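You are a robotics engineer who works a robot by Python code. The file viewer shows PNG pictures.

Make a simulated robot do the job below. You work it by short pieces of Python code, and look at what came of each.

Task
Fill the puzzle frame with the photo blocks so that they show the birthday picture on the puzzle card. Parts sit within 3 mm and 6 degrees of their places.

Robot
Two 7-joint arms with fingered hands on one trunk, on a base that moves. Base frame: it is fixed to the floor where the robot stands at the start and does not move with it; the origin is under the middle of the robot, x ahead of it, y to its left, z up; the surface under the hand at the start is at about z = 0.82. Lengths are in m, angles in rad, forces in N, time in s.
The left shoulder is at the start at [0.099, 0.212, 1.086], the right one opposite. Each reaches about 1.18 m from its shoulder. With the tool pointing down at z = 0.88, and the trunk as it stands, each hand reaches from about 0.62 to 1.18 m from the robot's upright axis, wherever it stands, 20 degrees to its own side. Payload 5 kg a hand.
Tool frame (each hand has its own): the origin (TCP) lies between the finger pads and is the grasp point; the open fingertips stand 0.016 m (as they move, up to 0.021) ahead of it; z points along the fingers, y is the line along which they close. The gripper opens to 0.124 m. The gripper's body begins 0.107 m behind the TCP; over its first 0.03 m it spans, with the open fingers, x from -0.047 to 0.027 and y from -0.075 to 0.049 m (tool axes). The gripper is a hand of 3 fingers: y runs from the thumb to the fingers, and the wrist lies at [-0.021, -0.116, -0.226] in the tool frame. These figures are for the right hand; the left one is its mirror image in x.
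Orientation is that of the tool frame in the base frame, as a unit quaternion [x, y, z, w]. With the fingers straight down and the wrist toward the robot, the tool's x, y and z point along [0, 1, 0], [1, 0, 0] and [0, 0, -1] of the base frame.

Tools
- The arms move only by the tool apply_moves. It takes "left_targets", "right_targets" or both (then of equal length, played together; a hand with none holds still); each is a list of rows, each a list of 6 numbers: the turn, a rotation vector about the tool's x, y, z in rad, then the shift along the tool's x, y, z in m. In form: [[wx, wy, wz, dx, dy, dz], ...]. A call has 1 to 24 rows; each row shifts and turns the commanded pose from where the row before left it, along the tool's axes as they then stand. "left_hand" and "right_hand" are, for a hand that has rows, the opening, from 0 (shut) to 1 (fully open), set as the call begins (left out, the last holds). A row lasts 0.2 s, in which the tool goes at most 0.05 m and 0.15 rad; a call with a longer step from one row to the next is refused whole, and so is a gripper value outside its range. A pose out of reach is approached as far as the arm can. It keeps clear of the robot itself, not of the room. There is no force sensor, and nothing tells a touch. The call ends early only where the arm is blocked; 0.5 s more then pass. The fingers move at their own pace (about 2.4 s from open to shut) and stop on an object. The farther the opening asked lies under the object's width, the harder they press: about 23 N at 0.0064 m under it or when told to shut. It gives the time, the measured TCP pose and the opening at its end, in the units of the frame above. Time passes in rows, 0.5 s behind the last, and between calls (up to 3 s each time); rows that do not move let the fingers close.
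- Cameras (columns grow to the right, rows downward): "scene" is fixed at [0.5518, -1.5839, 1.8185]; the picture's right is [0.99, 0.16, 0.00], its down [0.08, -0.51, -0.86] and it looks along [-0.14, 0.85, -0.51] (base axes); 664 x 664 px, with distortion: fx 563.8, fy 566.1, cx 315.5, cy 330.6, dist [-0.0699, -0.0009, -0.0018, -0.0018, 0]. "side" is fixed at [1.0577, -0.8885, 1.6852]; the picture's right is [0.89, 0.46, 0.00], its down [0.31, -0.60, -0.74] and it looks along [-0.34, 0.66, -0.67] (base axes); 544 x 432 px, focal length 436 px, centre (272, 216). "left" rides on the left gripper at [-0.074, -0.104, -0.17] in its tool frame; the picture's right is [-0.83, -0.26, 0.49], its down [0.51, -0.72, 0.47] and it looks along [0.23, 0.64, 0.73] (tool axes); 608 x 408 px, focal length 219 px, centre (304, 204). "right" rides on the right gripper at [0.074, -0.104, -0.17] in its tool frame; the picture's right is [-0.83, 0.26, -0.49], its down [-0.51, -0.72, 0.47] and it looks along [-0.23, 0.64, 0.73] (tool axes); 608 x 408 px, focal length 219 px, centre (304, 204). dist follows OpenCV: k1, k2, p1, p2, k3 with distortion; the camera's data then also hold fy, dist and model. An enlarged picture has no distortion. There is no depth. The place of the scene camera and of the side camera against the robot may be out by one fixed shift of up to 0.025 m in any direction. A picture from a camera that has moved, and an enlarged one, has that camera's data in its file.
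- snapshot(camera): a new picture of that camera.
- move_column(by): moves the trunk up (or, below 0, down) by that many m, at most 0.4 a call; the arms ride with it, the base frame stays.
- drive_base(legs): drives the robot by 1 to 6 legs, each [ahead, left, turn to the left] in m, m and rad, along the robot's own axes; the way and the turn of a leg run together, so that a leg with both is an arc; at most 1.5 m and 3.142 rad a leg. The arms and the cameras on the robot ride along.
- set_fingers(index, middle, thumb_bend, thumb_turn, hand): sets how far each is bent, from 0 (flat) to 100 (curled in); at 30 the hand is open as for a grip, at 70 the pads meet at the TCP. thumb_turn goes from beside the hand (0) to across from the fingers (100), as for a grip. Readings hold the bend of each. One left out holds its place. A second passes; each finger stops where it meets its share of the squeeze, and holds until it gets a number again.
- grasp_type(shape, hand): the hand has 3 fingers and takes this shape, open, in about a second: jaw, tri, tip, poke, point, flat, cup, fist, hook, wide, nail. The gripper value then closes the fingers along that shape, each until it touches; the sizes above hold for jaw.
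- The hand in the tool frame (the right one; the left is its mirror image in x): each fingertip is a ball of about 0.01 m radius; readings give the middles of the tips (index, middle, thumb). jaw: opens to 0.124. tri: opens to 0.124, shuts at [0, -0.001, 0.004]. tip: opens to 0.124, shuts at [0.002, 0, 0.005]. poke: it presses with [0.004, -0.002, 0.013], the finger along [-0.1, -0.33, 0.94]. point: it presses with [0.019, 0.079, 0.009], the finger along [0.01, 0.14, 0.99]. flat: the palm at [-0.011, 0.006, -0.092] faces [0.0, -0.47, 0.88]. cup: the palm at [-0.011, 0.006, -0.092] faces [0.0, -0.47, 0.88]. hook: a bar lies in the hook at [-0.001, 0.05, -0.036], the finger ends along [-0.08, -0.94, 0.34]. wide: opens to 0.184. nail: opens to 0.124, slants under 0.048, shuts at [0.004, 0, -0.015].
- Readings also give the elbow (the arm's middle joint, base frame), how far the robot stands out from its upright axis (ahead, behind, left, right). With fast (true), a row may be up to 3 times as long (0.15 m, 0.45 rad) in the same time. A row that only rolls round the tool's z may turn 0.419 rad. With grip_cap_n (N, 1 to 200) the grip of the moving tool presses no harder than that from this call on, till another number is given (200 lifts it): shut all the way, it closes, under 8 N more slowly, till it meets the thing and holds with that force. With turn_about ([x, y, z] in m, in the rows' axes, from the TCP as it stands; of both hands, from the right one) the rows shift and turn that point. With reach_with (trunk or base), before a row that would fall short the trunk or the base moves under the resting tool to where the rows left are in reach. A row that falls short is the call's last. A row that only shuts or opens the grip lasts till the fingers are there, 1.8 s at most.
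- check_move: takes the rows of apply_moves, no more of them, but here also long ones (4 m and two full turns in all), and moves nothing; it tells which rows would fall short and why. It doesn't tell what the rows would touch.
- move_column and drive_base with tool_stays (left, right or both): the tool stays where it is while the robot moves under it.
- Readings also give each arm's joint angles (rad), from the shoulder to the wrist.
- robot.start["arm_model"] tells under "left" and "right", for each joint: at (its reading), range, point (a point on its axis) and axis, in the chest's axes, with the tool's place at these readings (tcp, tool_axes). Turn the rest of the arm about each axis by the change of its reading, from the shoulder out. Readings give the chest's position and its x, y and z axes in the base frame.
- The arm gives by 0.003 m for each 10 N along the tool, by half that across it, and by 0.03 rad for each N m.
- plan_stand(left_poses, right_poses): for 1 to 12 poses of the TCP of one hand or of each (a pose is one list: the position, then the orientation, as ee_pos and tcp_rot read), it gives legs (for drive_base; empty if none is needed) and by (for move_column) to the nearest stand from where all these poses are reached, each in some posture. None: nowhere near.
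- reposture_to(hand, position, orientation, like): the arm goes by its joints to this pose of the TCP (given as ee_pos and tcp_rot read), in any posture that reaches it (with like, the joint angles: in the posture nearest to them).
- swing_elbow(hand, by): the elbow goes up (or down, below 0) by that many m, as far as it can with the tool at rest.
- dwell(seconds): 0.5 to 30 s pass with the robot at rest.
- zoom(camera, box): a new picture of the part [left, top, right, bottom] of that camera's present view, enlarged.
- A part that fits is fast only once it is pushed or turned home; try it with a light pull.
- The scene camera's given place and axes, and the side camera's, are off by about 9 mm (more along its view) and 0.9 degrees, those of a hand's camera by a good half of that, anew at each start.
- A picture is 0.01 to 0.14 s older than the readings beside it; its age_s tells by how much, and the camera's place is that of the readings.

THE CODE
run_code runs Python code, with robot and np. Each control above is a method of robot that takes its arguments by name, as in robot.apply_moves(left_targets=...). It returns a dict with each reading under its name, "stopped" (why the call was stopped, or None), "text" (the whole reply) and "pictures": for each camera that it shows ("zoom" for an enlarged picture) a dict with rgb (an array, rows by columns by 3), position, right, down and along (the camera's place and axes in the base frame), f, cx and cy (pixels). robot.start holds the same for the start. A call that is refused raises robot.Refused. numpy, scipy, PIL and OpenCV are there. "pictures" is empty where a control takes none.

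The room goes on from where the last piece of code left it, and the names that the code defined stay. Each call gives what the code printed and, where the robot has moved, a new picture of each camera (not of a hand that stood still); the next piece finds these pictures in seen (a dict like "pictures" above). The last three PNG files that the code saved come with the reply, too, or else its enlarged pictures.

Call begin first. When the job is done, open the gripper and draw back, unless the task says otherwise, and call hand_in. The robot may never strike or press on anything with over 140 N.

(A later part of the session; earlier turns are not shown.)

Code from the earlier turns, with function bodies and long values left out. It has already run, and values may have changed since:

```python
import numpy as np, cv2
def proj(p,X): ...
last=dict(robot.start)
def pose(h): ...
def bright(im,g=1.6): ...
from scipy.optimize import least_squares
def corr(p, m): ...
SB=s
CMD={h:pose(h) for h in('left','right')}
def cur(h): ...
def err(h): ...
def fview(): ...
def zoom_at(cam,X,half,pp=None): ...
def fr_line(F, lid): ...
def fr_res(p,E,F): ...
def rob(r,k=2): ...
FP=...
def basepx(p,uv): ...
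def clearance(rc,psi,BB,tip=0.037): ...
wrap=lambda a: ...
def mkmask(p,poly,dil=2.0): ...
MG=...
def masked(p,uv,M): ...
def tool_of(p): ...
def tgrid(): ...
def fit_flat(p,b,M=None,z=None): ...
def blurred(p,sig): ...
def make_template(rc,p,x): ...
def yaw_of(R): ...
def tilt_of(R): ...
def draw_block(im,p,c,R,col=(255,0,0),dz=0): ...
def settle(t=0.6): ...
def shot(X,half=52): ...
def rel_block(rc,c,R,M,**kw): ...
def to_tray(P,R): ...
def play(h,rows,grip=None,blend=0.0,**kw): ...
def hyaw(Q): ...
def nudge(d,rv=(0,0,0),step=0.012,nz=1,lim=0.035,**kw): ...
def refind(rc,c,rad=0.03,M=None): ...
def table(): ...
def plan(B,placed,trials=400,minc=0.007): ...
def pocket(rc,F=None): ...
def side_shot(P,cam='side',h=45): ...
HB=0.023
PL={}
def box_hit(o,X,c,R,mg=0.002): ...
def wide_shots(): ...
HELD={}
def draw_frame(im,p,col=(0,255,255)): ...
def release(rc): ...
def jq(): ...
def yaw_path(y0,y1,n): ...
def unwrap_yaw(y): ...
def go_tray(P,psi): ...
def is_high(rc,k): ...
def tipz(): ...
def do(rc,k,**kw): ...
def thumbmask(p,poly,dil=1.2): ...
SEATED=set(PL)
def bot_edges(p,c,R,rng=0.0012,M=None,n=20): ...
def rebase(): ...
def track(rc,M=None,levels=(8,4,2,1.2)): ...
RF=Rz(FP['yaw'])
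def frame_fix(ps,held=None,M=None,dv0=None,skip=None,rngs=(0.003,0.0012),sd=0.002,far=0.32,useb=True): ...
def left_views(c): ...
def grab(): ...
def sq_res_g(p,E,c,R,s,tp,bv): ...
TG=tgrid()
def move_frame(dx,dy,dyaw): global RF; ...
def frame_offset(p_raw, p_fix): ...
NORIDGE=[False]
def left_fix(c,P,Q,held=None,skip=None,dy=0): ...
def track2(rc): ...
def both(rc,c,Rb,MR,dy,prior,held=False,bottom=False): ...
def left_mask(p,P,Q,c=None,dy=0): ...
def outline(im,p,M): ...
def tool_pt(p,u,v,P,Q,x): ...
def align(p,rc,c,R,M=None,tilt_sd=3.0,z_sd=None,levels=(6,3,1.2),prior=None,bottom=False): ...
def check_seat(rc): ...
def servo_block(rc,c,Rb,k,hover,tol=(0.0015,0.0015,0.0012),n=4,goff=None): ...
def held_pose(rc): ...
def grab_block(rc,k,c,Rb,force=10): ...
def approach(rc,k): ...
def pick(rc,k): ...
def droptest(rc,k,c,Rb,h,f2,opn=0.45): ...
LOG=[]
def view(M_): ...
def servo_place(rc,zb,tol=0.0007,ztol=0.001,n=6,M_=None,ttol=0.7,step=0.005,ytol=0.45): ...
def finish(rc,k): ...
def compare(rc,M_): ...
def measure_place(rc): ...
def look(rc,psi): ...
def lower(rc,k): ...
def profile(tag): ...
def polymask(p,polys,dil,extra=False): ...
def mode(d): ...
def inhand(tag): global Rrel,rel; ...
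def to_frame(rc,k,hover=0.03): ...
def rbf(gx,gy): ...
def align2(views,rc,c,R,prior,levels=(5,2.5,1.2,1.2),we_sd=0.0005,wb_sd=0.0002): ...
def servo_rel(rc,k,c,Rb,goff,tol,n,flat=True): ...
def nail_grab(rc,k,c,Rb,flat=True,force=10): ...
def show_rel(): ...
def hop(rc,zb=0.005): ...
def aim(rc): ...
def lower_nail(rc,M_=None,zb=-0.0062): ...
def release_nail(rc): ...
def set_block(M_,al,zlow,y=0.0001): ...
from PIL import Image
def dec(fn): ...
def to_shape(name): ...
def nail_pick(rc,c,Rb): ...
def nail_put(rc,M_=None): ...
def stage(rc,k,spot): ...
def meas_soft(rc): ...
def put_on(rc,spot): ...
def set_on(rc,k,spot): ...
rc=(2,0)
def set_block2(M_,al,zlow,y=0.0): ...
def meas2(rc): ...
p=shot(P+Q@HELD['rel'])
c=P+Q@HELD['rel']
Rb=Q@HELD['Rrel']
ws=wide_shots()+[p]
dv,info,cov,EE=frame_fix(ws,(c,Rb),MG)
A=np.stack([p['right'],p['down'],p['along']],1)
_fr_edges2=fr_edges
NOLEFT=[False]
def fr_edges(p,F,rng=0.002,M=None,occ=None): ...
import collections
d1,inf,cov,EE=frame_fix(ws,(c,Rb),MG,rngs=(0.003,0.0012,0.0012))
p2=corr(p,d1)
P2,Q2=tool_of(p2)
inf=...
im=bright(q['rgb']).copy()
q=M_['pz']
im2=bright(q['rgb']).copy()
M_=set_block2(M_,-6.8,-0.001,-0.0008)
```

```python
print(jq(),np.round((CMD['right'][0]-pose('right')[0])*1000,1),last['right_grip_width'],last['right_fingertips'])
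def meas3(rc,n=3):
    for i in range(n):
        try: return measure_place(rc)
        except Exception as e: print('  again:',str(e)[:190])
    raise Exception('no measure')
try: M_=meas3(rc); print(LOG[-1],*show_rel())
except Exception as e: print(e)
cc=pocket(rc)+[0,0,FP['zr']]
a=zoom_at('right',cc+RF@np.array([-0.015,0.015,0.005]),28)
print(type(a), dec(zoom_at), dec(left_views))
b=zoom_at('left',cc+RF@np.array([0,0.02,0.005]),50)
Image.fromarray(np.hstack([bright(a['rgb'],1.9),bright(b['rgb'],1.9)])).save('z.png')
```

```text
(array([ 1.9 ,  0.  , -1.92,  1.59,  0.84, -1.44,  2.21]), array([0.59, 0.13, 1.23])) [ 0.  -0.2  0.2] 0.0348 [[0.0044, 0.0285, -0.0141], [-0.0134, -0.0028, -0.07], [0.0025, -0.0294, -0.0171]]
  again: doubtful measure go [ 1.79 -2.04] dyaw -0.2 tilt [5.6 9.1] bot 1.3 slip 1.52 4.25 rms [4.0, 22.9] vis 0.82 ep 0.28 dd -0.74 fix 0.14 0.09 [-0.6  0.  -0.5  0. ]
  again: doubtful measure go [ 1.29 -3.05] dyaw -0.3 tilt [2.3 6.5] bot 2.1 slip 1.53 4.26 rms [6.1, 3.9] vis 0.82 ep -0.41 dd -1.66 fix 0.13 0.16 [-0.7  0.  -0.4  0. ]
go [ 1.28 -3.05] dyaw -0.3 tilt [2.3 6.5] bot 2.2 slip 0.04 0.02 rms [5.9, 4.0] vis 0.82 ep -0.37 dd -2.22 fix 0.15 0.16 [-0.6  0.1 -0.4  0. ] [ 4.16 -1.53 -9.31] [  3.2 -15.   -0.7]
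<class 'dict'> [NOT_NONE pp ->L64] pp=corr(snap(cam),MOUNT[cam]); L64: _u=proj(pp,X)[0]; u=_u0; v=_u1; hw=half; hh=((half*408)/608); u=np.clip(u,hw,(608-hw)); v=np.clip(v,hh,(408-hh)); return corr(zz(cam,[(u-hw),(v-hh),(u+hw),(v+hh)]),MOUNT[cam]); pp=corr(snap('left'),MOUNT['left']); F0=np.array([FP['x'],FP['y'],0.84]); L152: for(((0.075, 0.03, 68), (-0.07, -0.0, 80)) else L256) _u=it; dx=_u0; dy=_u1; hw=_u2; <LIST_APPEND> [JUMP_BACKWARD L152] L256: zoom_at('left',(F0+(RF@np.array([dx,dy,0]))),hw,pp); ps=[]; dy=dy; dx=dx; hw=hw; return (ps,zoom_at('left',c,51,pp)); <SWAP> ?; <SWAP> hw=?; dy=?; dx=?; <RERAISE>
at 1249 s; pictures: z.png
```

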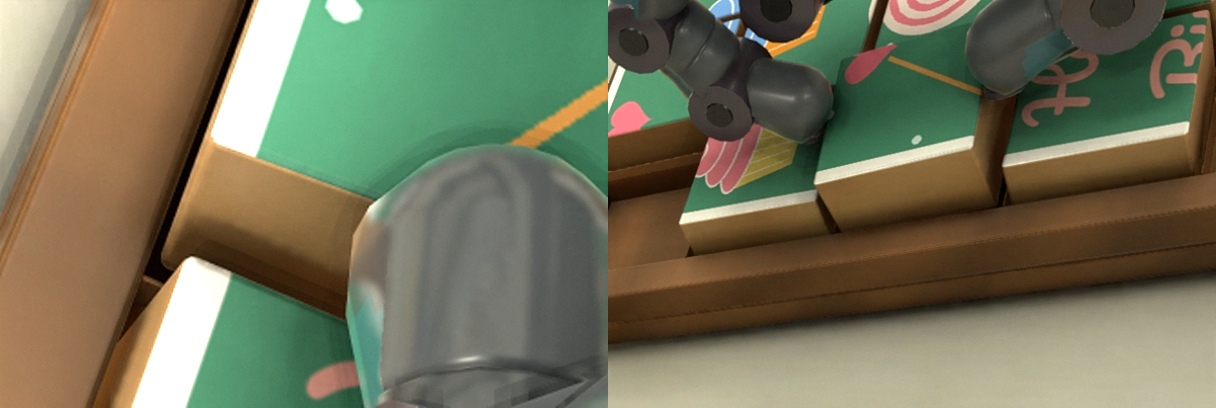

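```python
import time
CORN=np.array([[1,1,0],[1,-1,0],[-1,-1,0],[-1,1,0]])*SB/2*0.7
def photo_fix(views,M,dv0=None,skip=None,held=None,sd=0.003,verb=False,passes=2,rmsmax=5.0):
    dv=np.zeros(6) if dv0 is None else dv0.copy()
    for ps_ in range(passes):
        obs=[];rep=[]
        for key in SEATED:
            if key==skip: continue
            cc,RR=PL[key]; G=cc+TG[4::8,4::8].reshape(-1,3)@RR.T
            best=None
            for w in views:
                q=corr(w,dv); uv=proj(q,G)
                ok=(uv[:,0]>3)&(uv[:,0]<604)&(uv[:,1]>3)&(uv[:,1]<404)
                if ok.sum()==0: continue
                ok&=~masked(q,uv,M)
                fr=ok.mean()
                if held is not None and (box_hit(q['position'],G,held[0],held[1],0.002)&ok).mean()>0.12: continue
                if fr>0.3 and (best is None or fr*np.sqrt(q['f'])>best[0]): best=(fr*np.sqrt(q['f']),w,q,fr)
            if best is None: continue
            _,w,q,fr=best
            try: c2,R2,inf=align2([(q,M,False)],key,cc,RR,(3,3,0.01,0.01,0.01,1),levels=(8,4,2,1.2) if ps_==0 else (2.5,1.2))
            except Exception as e: continue
            rep.append((key,np.round(((c2-cc)@RF)[:2]*1000,2).tolist(),inf[0]['rms'],inf[0]['vis']))
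            if inf[0]['rms']>rmsmax or inf[0]['vis']<0.25: continue
            obs.append((w,cc+CORN@RR.T,proj(q,c2+CORN@R2.T),np.linalg.norm(cc-q['position'])/q['f'],min(1,inf[0]['vis']/0.7),key))
        assert len(obs)>=2,rep
        def res(d): return np.concatenate([((proj(corr(w,d),X)-uv)*s).ravel() for w,X,uv,s,wt,key in obs])
        W=np.concatenate([np.full(8,o[4]) for o in obs])
        so=least_squares(lambda d:np.concatenate([rob(res(d)/0.0002,1.5)*0.5*W,d/sd]),dv,x_scale=0.001,max_nfev=30)
        dv=so.x
        if verb: print(rep)
    return dv,dict(n=len(obs),med=round(float(np.median(np.abs(res(dv))))*1000,2)),np.linalg.inv(so.jac.T@so.jac),None
t=time.time()
P,Q=pose('right'); p=shot(P+Q@HELD['rel']); P,Q=tool_of(p)
c=P+Q@HELD['rel']; Rb=Q@HELD['Rrel']
ws=wide_shots()+[p]
d1,inf,cov,_=photo_fix(ws,MG,held=(c,Rb),verb=True)
p2=corr(p,d1); P2,Q2=tool_of(p2)
print(inf,np.round(d1*1000,1),np.round(np.sqrt(np.diag(cov))*1000,2),np.round(frame_offset(p,p2)*[1000,1000,1000,1],2),time.time()-t)
c=P2+Q2@HELD['rel']; Rb=Q2@HELD['Rrel']
ps,pz=left_views(c); ML=left_mask(pz,P2,Q2,None,0)
d2,inf,cov,_=photo_fix(ps+[pz],ML,held=(c,Rb),verb=True,sd=0.005)
print(inf,np.round(d2*1000,1),np.round(np.sqrt(np.diag(cov))*1000,2),time.time()-t)
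print('edge fix',np.round(left_fix(c,P2,Q2,held=(c,Rb),skip=rc)[2]*1000,1))
ims=[]
for q in (p2,corr(pz,d2)):
    im=bright(q['rgb']).copy(); draw_frame(im,q)
    for k_,(cc,RR) in PL.items(): draw_block(im,q,cc,RR)
    ims.append(im)
Image.fromarray(cv2.resize(np.hstack([ims[0][:,:400],ims[1][:,100:560]]),None,fx=1.7,fy=1.7,interpolation=cv2.INTER_CUBIC)).save('z.png')
```

```text
[((3, 1), [-0.55, 2.92], 2.4, 0.31), ((4, 2), [-0.4, 3.13], 1.2, 0.43), ((3, 0), [-0.44, 2.5], 3.4, 0.28), ((2, 3), [-1.05, 3.81], 2.0, 0.87), ((3, 3), [-0.56, 3.55], 2.6, 0.89), ((1, 0), [-0.76, 2.69], 7.2, 0.32), ((3, 2), [-0.66, 3.45], 1.7, 0.87), ((4, 1), [-0.54, 2.85], 1.2, 0.68)]
[((3, 1), [0.09, -0.16], 1.9, 0.31), ((4, 2), [0.1, -0.0], 1.1, 0.44), ((3, 0), [0.22, -0.3], 3.2, 0.28), ((2, 3), [-0.14, 0.05], 1.7, 0.87), ((3, 3), [0.04, -0.08], 2.1, 0.89), ((3, 2), [-0.04, 0.11], 1.5, 0.87), ((4, 1), [0.04, -0.13], 1.0, 0.68)]
{'n': 7, 'med': 0.08} [ 0.4  1.7  0.2  2.4  0.3 -0.2] [2.35 1.74 1.91 0.47 0.54 0.47] [-0.72  2.42 -1.08  0.05] 9.748023748397827
[((1, 3), [-0.07, -3.17], 13.0, 0.33), ((4, 3), [-0.48, -3.34], 1.7, 0.84), ((4, 2), [-0.4, -2.91], 1.6, 0.87), ((3, 0), [0.13, -2.51], 4.9, 0.68), ((2, 3), [-0.45, -1.81], 19.0, 0.4), ((2, 2), [0.16, -2.99], 3.1, 0.64), ((1, 0), [0.99, -2.41], 10.6, 0.52), ((4, 1), [-0.36, -2.77], 1.5, 0.87)]
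[((1, 3), [-0.21, 0.17], 12.9, 0.33), ((4, 3), [0.03, -0.05], 1.5, 0.84), ((4, 2), [0.02, -0.01], 1.3, 0.87), ((3, 0), [0.13, -0.04], 4.8, 0.68), ((2, 3), [-0.32, 0.33], 18.0, 0.38), ((2, 2), [-0.01, -0.02], 3.1, 0.64), ((1, 0), [0.42, 0.1], 10.7, 0.51), ((4, 1), [-0.03, -0.0], 1.2, 0.87)]
{'n': 5, 'med': 0.02} [-0.5 -1.4 -1.1  0.9  1.3  0.7] [1.62 2.01 1.31 0.8  0.62 0.94] 21.395674467086792
edge fix [-1.8 -0.8 -0.2  0.8  0.3  0.9]
at 1249 s; pictures: z.png
```

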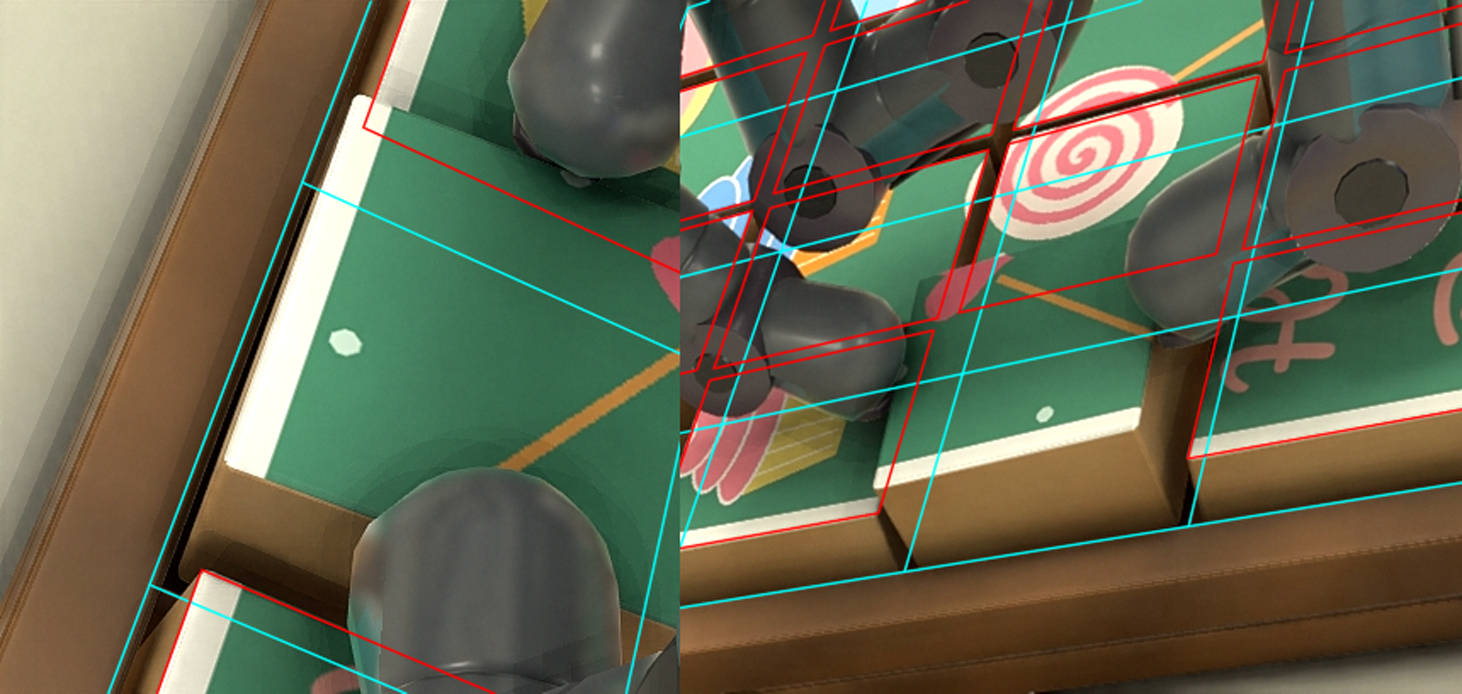

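```python
frame_fix_edges=frame_fix
def frame_fix(ps,held=None,M=None,dv0=None,skip=None,rngs=None,sd=0.002,far=0.32,useb=True):
    return photo_fix(ps,M,skip=skip,held=held,sd=0.005 if far>0.5 else 0.003)
M_=meas3(rc); print(LOG[-1],*show_rel())
M_=meas3(rc); print(LOG[-1],*show_rel())
def corners(M_):
    C=np.array([[1,1,0],[1,-1,0],[-1,-1,0],[-1,1,0]])*0.022+[0,0,-HB]
    X=M_['c']+C@M_['R'].T-pocket(rc)-[0,0,FP['zr']]
    return np.round(X@RF*1000,1).tolist()
print(corners(M_))
Image.fromarray(view(M_)).save('z.png')
```

```text
again: doubtful measure go [-0.33  0.06] dyaw -0.4 tilt [2.1 7.3] bot -0.1 slip 3.40 0.77 rms [3.6, 3.7] vis 0.83 ep -0.12 dd 1.19 fix 0.08 0.02 [-0.7  2.4 -1.1  0.1]
go [-0.33  0.07] dyaw -0.4 tilt [2.1 7.3] bot -0.0 slip 0.02 0.01 rms [3.5, 3.8] vis 0.83 ep -0.10 dd 1.00 fix 0.08 0.02 [-0.7  2.4 -1.1  0.1] [ 3.27  0.28 -6.58] [  3.1 -15.8  -0.8]
go [-0.33  0.08] dyaw -0.4 tilt [2.1 7.3] bot -0.1 slip 0.01 0.01 rms [3.5, 3.9] vis 0.83 ep -0.11 dd 1.07 fix 0.08 0.02 [-0.7  2.4 -1.1  0.1] [ 3.27  0.28 -6.57] [  3.1 -15.8  -0.8]
[[22.1, 21.5, -3.9], [22.4, -22.1, 1.4], [-21.5, -22.2, 3.8], [-21.8, 21.5, -1.5]]
at 1249 s; pictures: z.png
```

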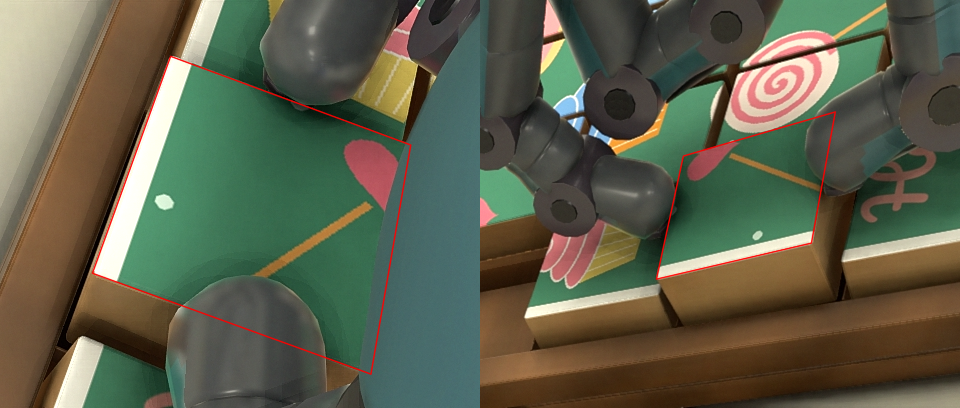

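```python
meas2=meas3
M_=set_block2(M_,-4.8,-0.0038,0.0); print(corners(M_))
Image.fromarray(view(M_)).save('z.png')
```

```text
-4.8 go [-0.35 -0.26] dyaw -0.3 tilt [-0.7  5.1] bot -2.4 slip 0.19 0.04 rms [3.7, 4.1] vis 0.84 ep -0.04 dd 0.99 fix 0.05 0.02 [0.2 1.5 0.5 0.1] [ 3.33  0.2  -6.73] [  3.1 -15.8  -0.8]
[[22.3, 22.0, -4.4], [22.4, -21.8, -0.5], [-21.6, -21.9, -0.5], [-21.7, 21.9, -4.4]]
at 1251 s; pictures: scene, right, side, z.png
```

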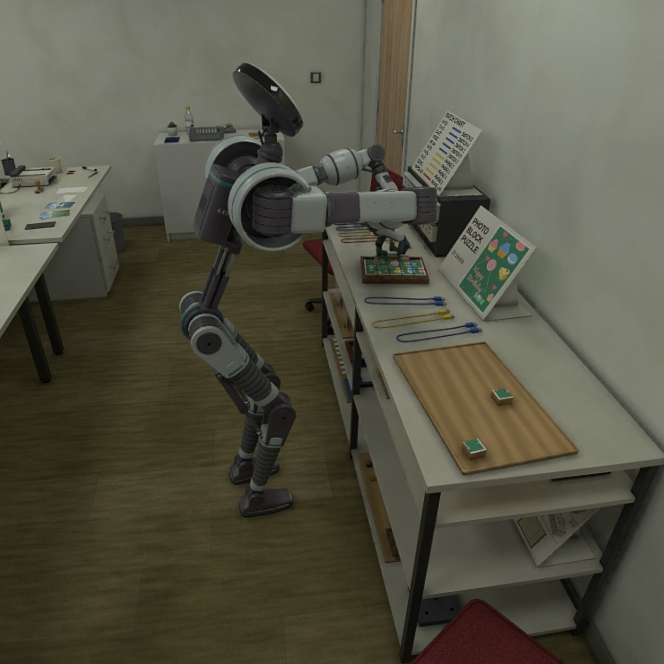

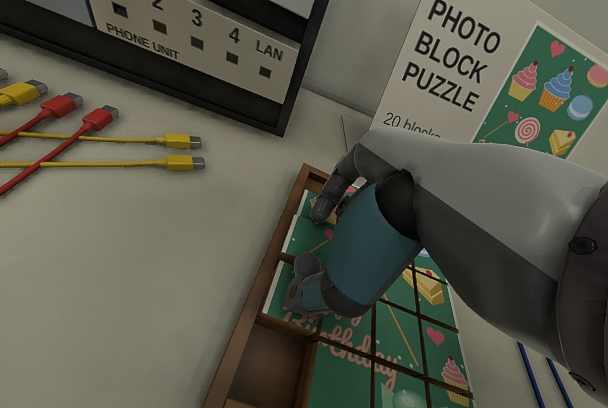

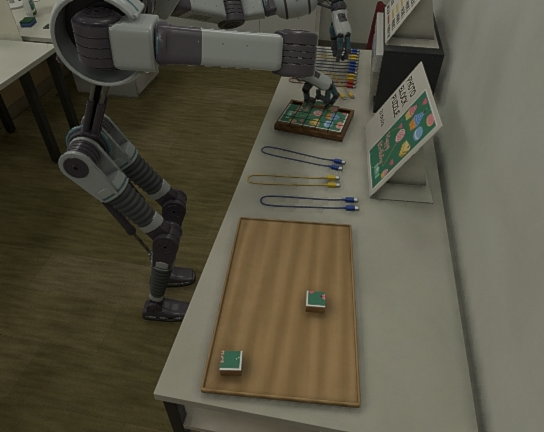

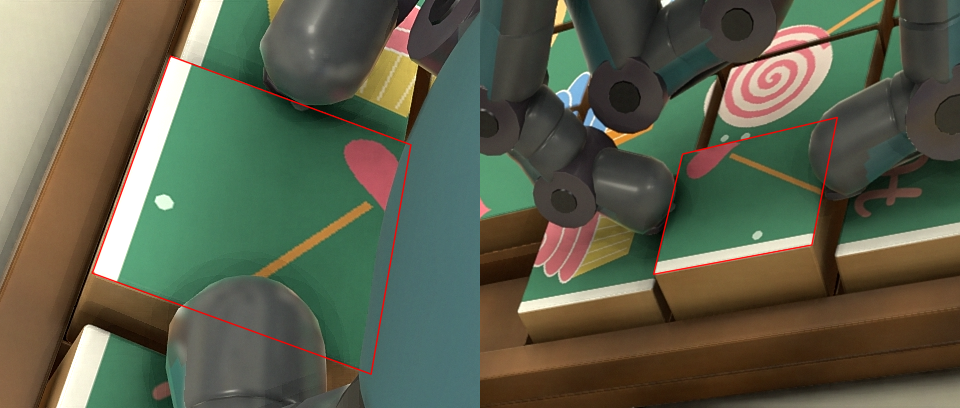

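```python
M_=set_block2(M_,-2.5,-0.005,0.0); print(corners(M_))
if max(z for x,y,z in corners(M_))<-1.5:
    M_=set_block2(M_,-0.5,-0.006,0.0); print(corners(M_))
Image.fromarray(view(M_)).save('z.png')
```

```text
-2.5 go [0.48 0.16] dyaw 0.4 tilt [-1.6  3.1] bot -4.0 slip 0.60 1.79 rms [4.3, 4.3] vis 0.83 ep -0.21 dd 1.50 fix 0.06 0.02 [-0.8  1.  -0.4  0.1] [ 3.19 -0.37 -6.64] [  1.9 -17.   -0.2]
[[21.8, 21.4, -4.9], [21.3, -22.5, -2.4], [-22.7, -22.1, -3.2], [-22.2, 21.8, -5.7]]
-0.5 go [0.56 0.56] dyaw -0.1 tilt [ 0.  -0.4] bot -7.2 slip 0.11 1.20 rms [4.1, 4.2] vis 0.83 ep -0.42 dd 1.24 fix 0.07 0.05 [0.4 1.3 0.  0.1] [ 3.12 -0.28 -6.62] [  1.7 -15.8  -0.4]
[[21.4, 21.3, -7.0], [21.4, -22.7, -7.3], [-22.6, -22.6, -7.4], [-22.6, 21.4, -7.1]]
at 1254 s; pictures: scene, right, side, z.png
```

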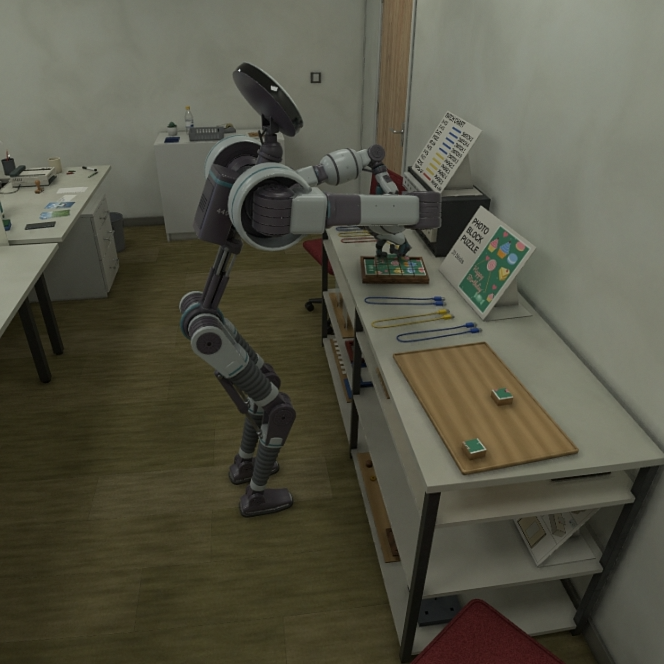

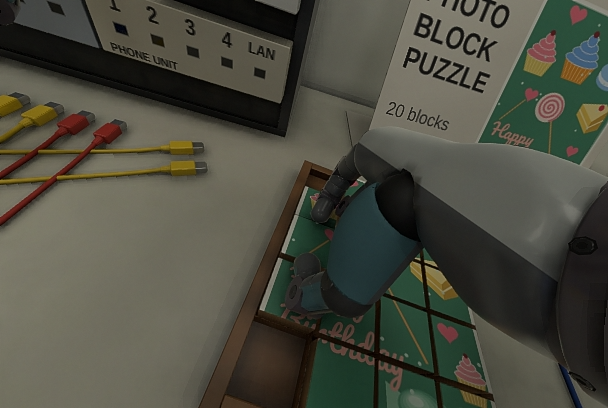

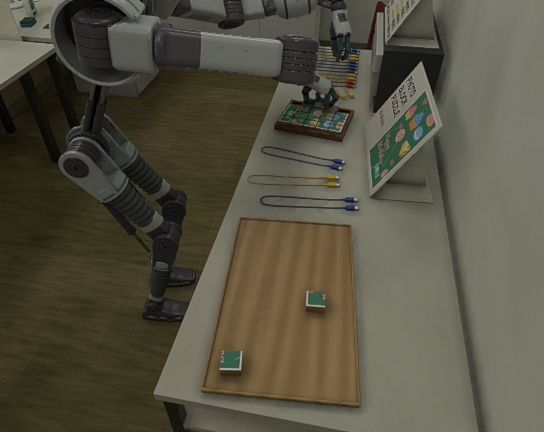

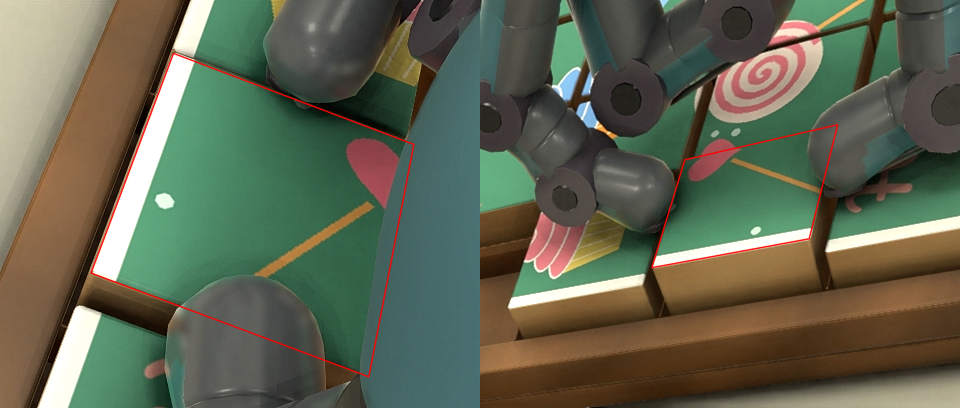

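```python
good,im=release_nail(rc)
print(good)
Image.fromarray(im).save('z.png')
```

```text
SEAT (2, 0) off [ 0.5  -0.64 -0.05] dyaw 0.07 tilt [ 0.02 -0.04] [(1.2, 0.93), (1.5, 0.89)] (0.05, 0.04, array([1. , 0.8, 0.8, 0. ]))
True
at 1259 s; pictures: scene, right, side, z.png
```

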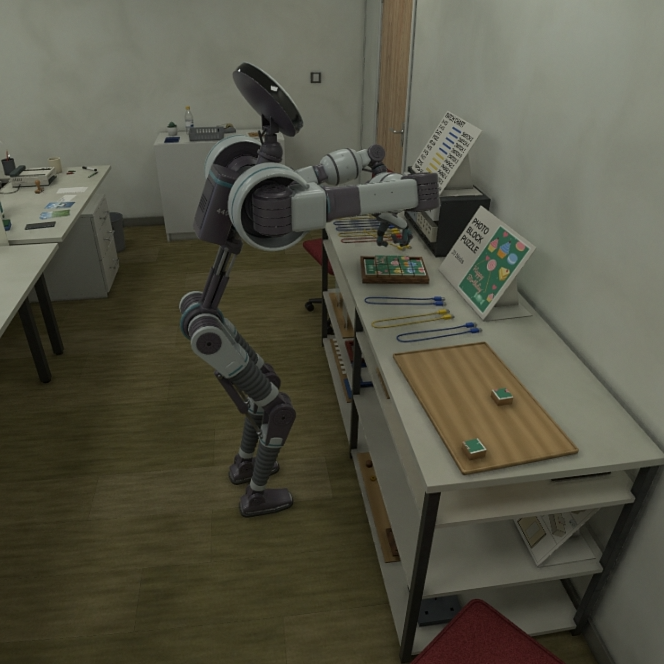

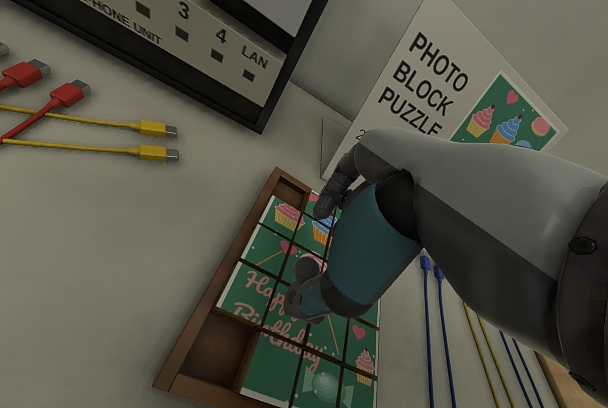

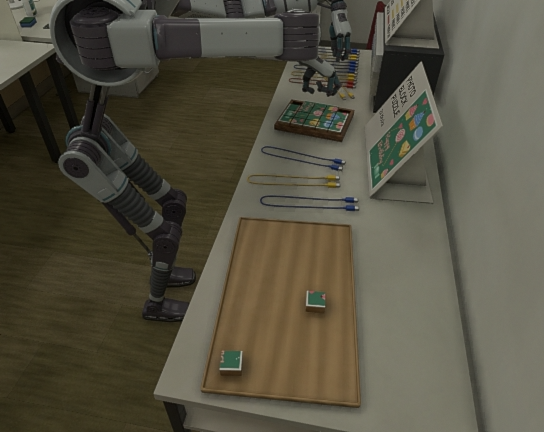

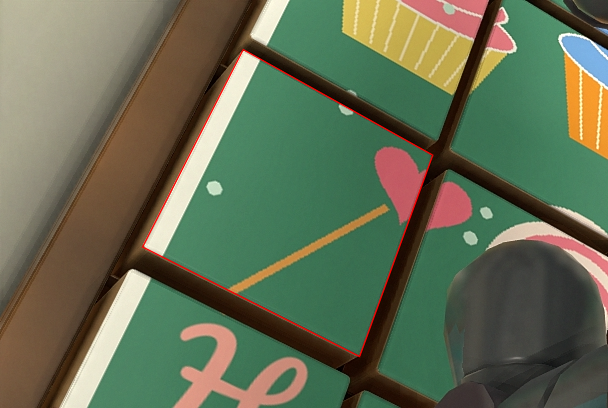

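```python
DVC={}
def frame_fix(ps,held=None,M=None,dv0=None,skip=None,rngs=None,sd=0.002,far=0.32,useb=True):
    key='l' if far>0.5 else 'r'; sd=0.005 if far>0.5 else 0.003
    out=photo_fix(ps,M,dv0=DVC.get(key),skip=skip,held=held,sd=sd,passes=1 if key=='l' and key in DVC else 2)
    if key=='l': DVC[key]=out[0]
    DVC[key+'n']=out[1]['n']
    return out
t=time.time()
rc=(0,0)
to_shape('jaw')
pick(rc,1)
c,Rb=set_on(rc,1,(0,1))
to_shape('nail')
print(time.time()-t)
Image.fromarray(bright(shot(c)['rgb'])).save('z.png')
```

```text
PICK (0, 0) k 1 psi -68 clear 165
  look ncc 0.88 [   0.8646   -0.2907 -158.2545    0.8524] [24, 24, 24, 23] 0.014 moved [-1.6 -1. ] -0.1
  lifted [-1.4 -2.5  0.6] [-0.09 -0.3 ] 2.1 0.38 0.16 0.0376 [ 1.99  1.42 -1.96  1.78  0.94 -1.55  2.19] [ 0.52 -0.49  1.27]
  over plateau: bot 15.5 off [-1.2 -2.5] dy -0.0 [ 0.34 -0.01]
  down: bot 2.1 off [ 1.  -0.4] dy -0.0 [-0.2  -0.09]
168.6805922985077
at 1302 s; pictures: scene, right, side, z.png
```

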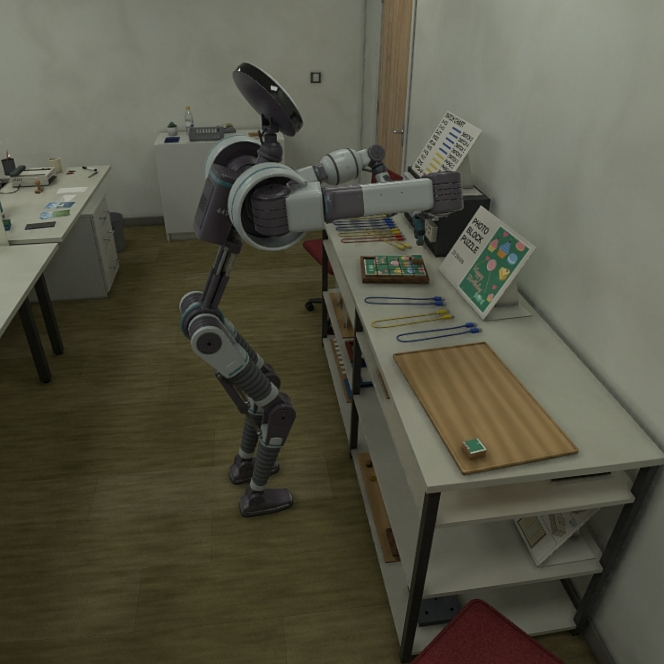

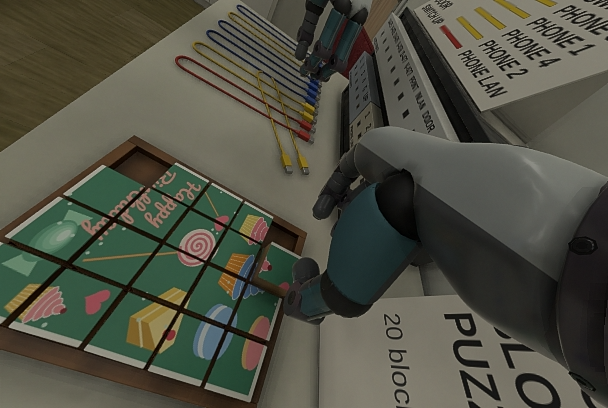

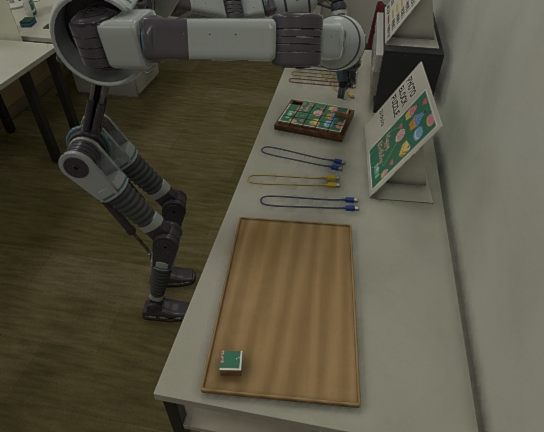

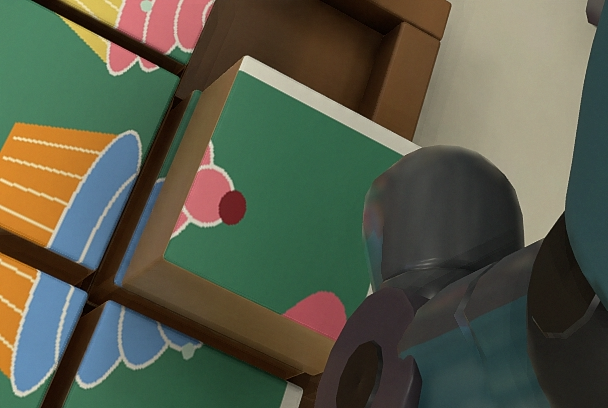

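```python
t=time.time()
nail_pick(rc,c,Rb)
hop(rc)
M_=meas3(rc)
print(LOG[-1],DVC['rn'],DVC['ln'],time.time()-t); print(corners(M_),jq())
def overlay(M_):
    ims=[]
    for q in (M_['p'],M_['pz']):
        im=bright(q['rgb']).copy(); draw_frame(im,q)
        for k_,(cc,RR) in PL.items(): draw_block(im,q,cc,RR)
        draw_block(im,q,M_['c'],M_['R'],(255,255,0)); draw_block(im,q,M_['c'],M_['R'],(255,0,255),HB)
        ims.append(im)
    return cv2.resize(np.hstack([ims[0][:,:450],ims[1][:,80:530]]),None,fx=1.6,fy=1.6,interpolation=cv2.INTER_CUBIC)
Image.fromarray(overlay(M_)).save('z.png')
```

```text
hover True [ 0.2 -0.1  6.6]
  nails [ 3.29 -0.7  -8.64] 2.9 0.037
  up [ 3.37 -0.69 -8.46] [ 0.3 -7.1 -0.4]
go [-0.64  0.1 ] dyaw -0.4 tilt [-0.8  0.4] bot 16.9 slip 0.33 0.45 rms [3.1, 3.2] vis 0.76 ep -0.06 dd 0.28 fix 0.07 0.05 [ 0.2  1.4 -0.1  0.1] 8 15 56.83032035827637
[[22.5, 21.9, 16.9], [22.6, -22.1, 17.3], [-21.4, -22.3, 16.8], [-21.5, 21.7, 16.4]] (array([ 1.98,  0.02, -2.  ,  1.43,  0.94, -1.27,  2.08]), array([0.6 , 0.13, 1.27]))
at 1319 s; pictures: scene, right, side, z.png
```

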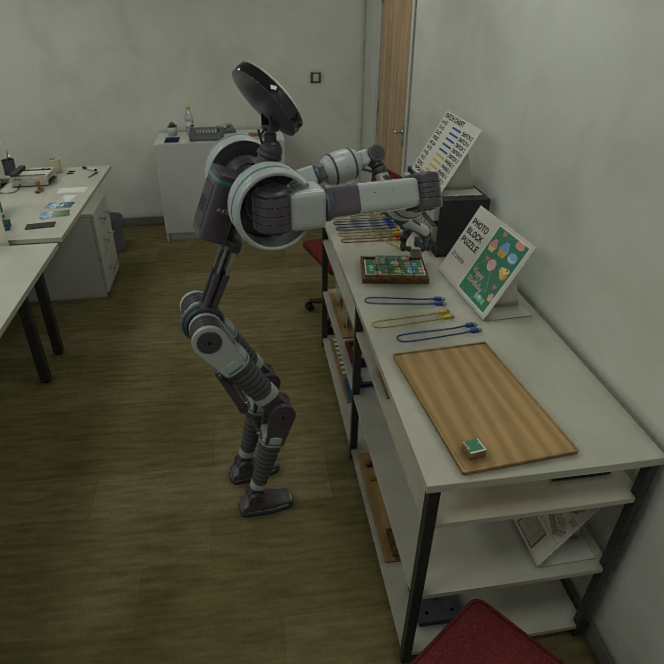

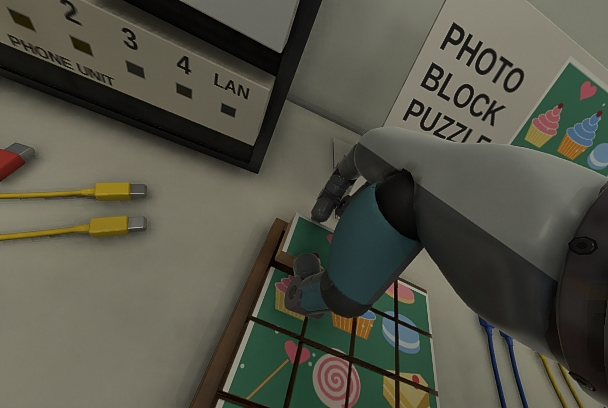

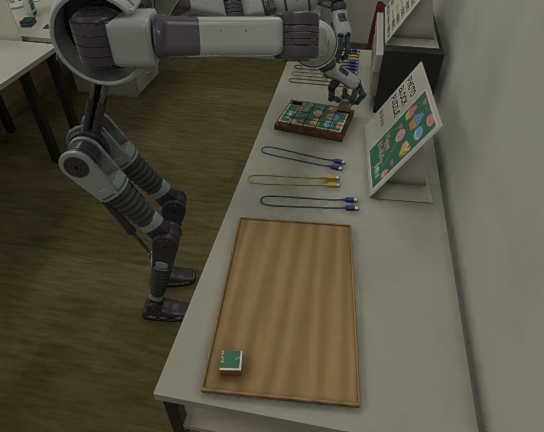

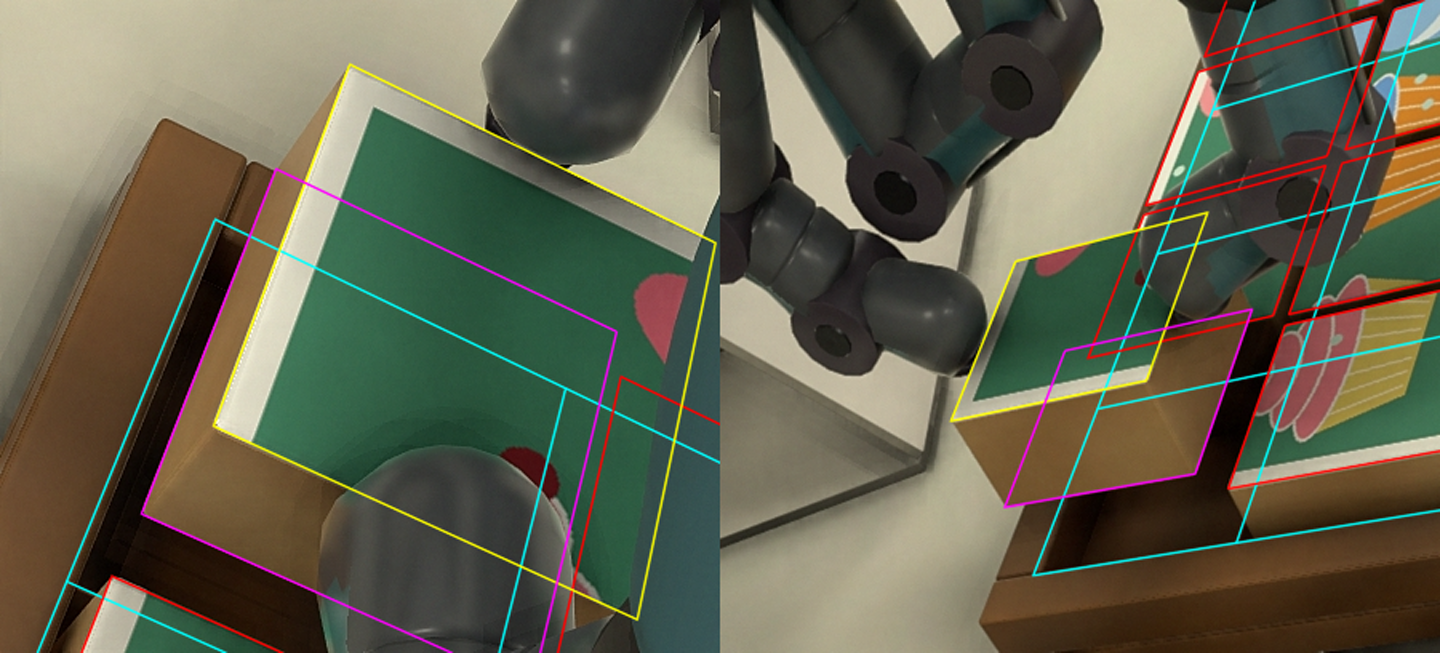

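```python
t=time.time()
print(nail_put(rc,M_),time.time()-t)
```

```text
touched, lift and retry go [-0.08  0.19] dyaw 0.8 tilt [-0.4  4.6] bot -6.1 slip 0.33 2.37 rms [3.8, 3.5] vis 0.78 ep -0.13 dd 0.34 fix 0.07 0.06 [ 0.9  0.7 -0.3  0.1]
  touched, lift and retry go [0.16 0.05] dyaw 0.2 tilt [-0.1 -0. ] bot -0.9 slip 0.08 0.03 rms [3.7, 3.6] vis 0.79 ep -0.11 dd 0.14 fix 0.07 0.04 [1.2 1.7 0.4 0.2]
True 21
go [ 0.08 -0.02] dyaw 0.2 tilt [-0.1  0. ] bot 2.3 slip 0.34 0.08 rms [3.7, 3.5] vis 0.78 ep -0.06 dd 0.06 fix 0.08 0.04 [ 1.1  1.6 -0.5  0.1]
go [ 0.11 -0.13] dyaw 0.2 tilt [-0.1  0. ] bot -1.2 slip 0.08 0.03 rms [3.8, 3.5] vis 0.78 ep -0.07 dd 0.20 fix 0.08 0.04 [ 1.7  0.9 -0.5  0.2]
go [-0.71 -0.29] dyaw 0.2 tilt [-0.1  0.1] bot -6.5 slip 0.18 0.18 rms [3.8, 3.4] vis 0.78 ep -0.03 dd 0.35 fix 0.06 0.04 [1.4 0.3 0.4 0.2]
  SEAT (0, 0) off [ 0.17  0.39 -0.04] dyaw -0.21 tilt [ 0.14 -0.  ] [(1.6, 0.93), (2.2, 0.89)] (0.07, 0.04, array([ 1.2,  0.7, -0.5, -0. ]))
True 744.4351885318756
at 1352 s; pictures: scene, right, side, z.png
```

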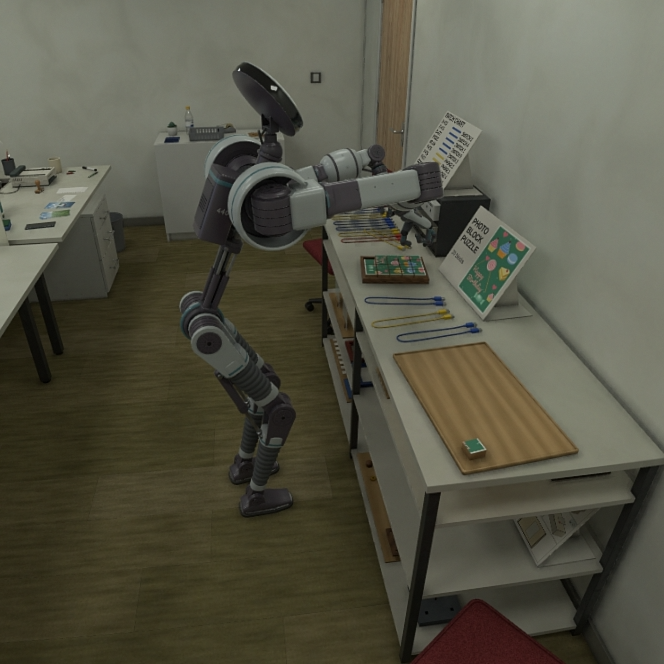

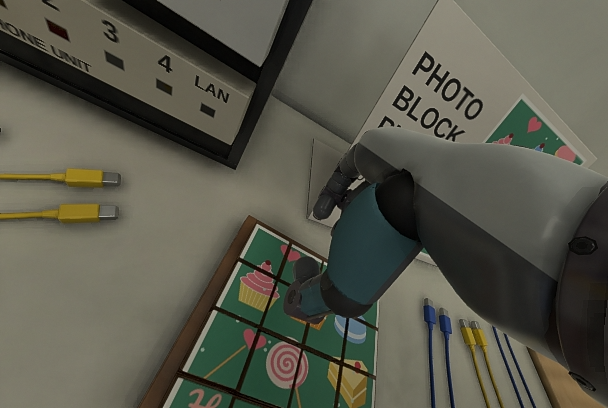

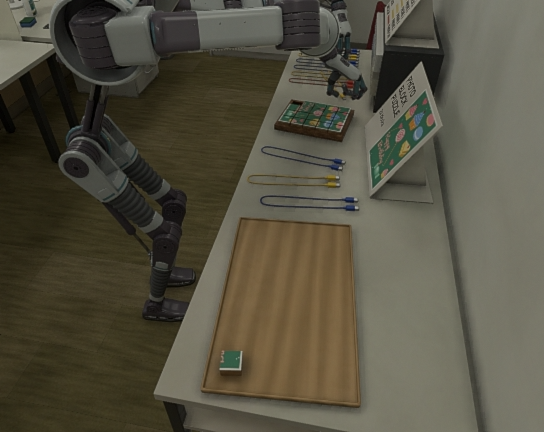

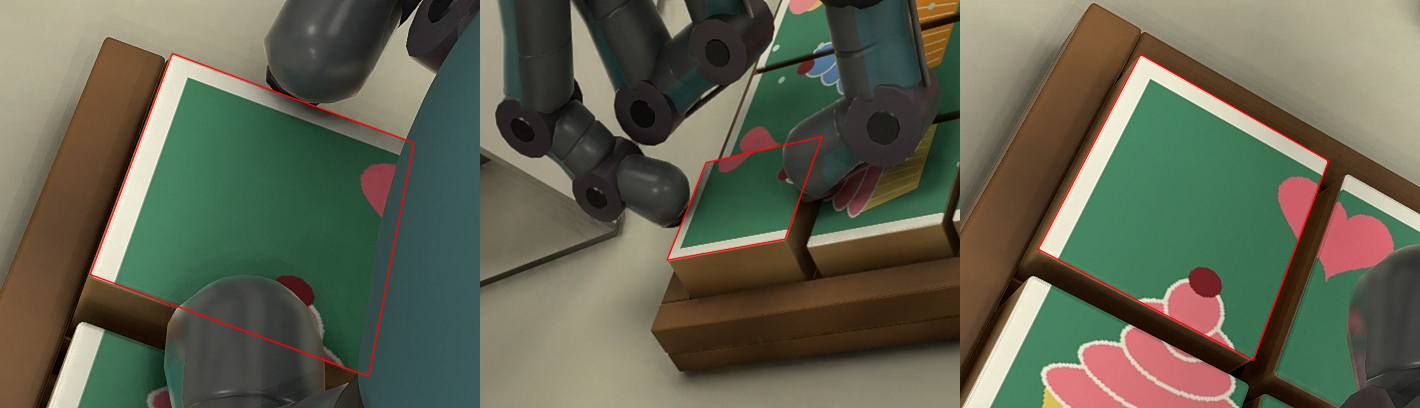

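```python
rc=(4,0)
to_shape('jaw')
pick(rc,1)
c,Rb=set_on(rc,1,(3.0,0.5))
to_shape('nail')
Image.fromarray(bright(shot(c)['rgb'])).save('z.png')
```

```text
PICK (4, 0) k 1 psi -64 clear 1000
  look ncc 0.89 [   0.7723   -0.5142 -153.8051    0.8522] [23, 20, 24, 24] 0.022 moved [ 0.4 -1. ] -0.1
  lifted [-1.1 -1.5  1.3] [ 0.71 -0.76] 3.2 0.62 0.27 0.0391 [ 2.27  1.92 -2.15  1.84  0.73 -1.4   1.75] [ 0.31 -0.59  1.23]
  over plateau: bot 15.0 off [0.5 0.2] dy -0.3 [0.15 0.01]
  down: bot 1.1 off [-0.5  0.5] dy -0.3 [0.07 0.2 ]
at 1396 s; pictures: scene, right, side, z.png
```

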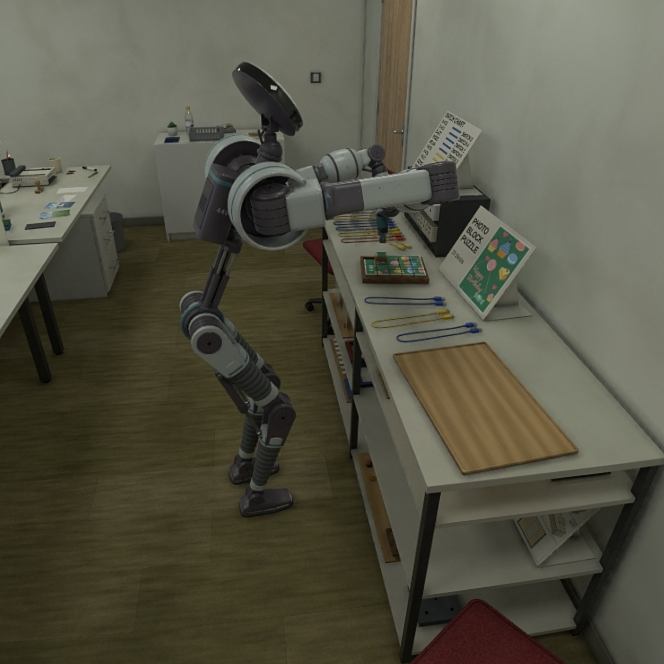

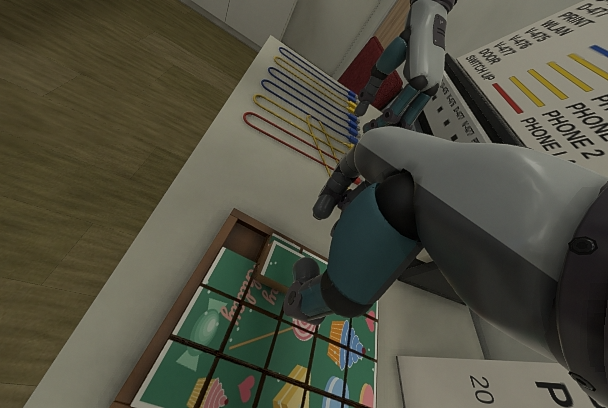

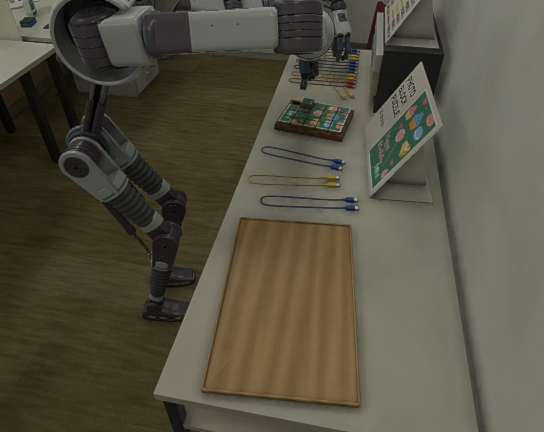

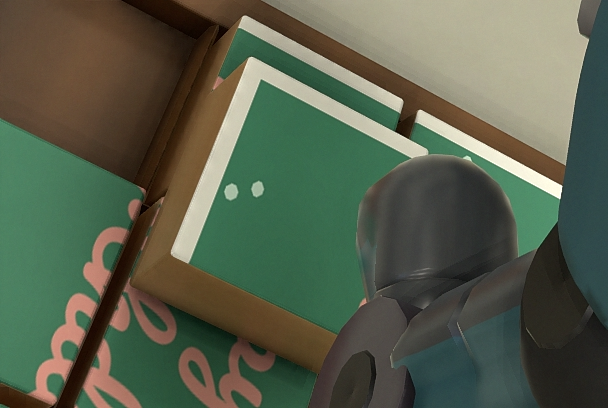

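```python
nail_pick(rc,c,Rb)
hop(rc)
try:
    M_=meas3(rc,2)
    print(LOG[-1],DVC['rn'],DVC['ln']); print(corners(M_),jq())
    Image.fromarray(overlay(M_)).save('z.png')
except Exception as e: print(e)
```

```text
hover True [ 0.4 -0.6  7.9]
  nails [ 2.98 -1.29 -8.4 ] 3.0 0.0357
  up [ 2.96 -1.06 -8.  ] [ 1.3 -7.9 -0.1]
go [0.1  2.28] dyaw -0.1 tilt [-0.5  0.7] bot 15.6 slip 0.94 0.94 rms [3.6, 5.3] vis 0.87 ep 0.06 dd 0.81 fix 0.04 0.04 [-0.7  1.1 -2.7  0. ] 4 11
[[22.0, 19.6, 15.4], [22.0, -24.4, 16.0], [-22.0, -24.4, 15.7], [-22.0, 19.6, 15.2]] (array([ 1.77, -0.04, -1.78,  1.72,  0.71, -1.7 ,  2.23]), array([0.58, 0.14, 1.18]))
at 1417 s; pictures: scene, right, side, z.png
```

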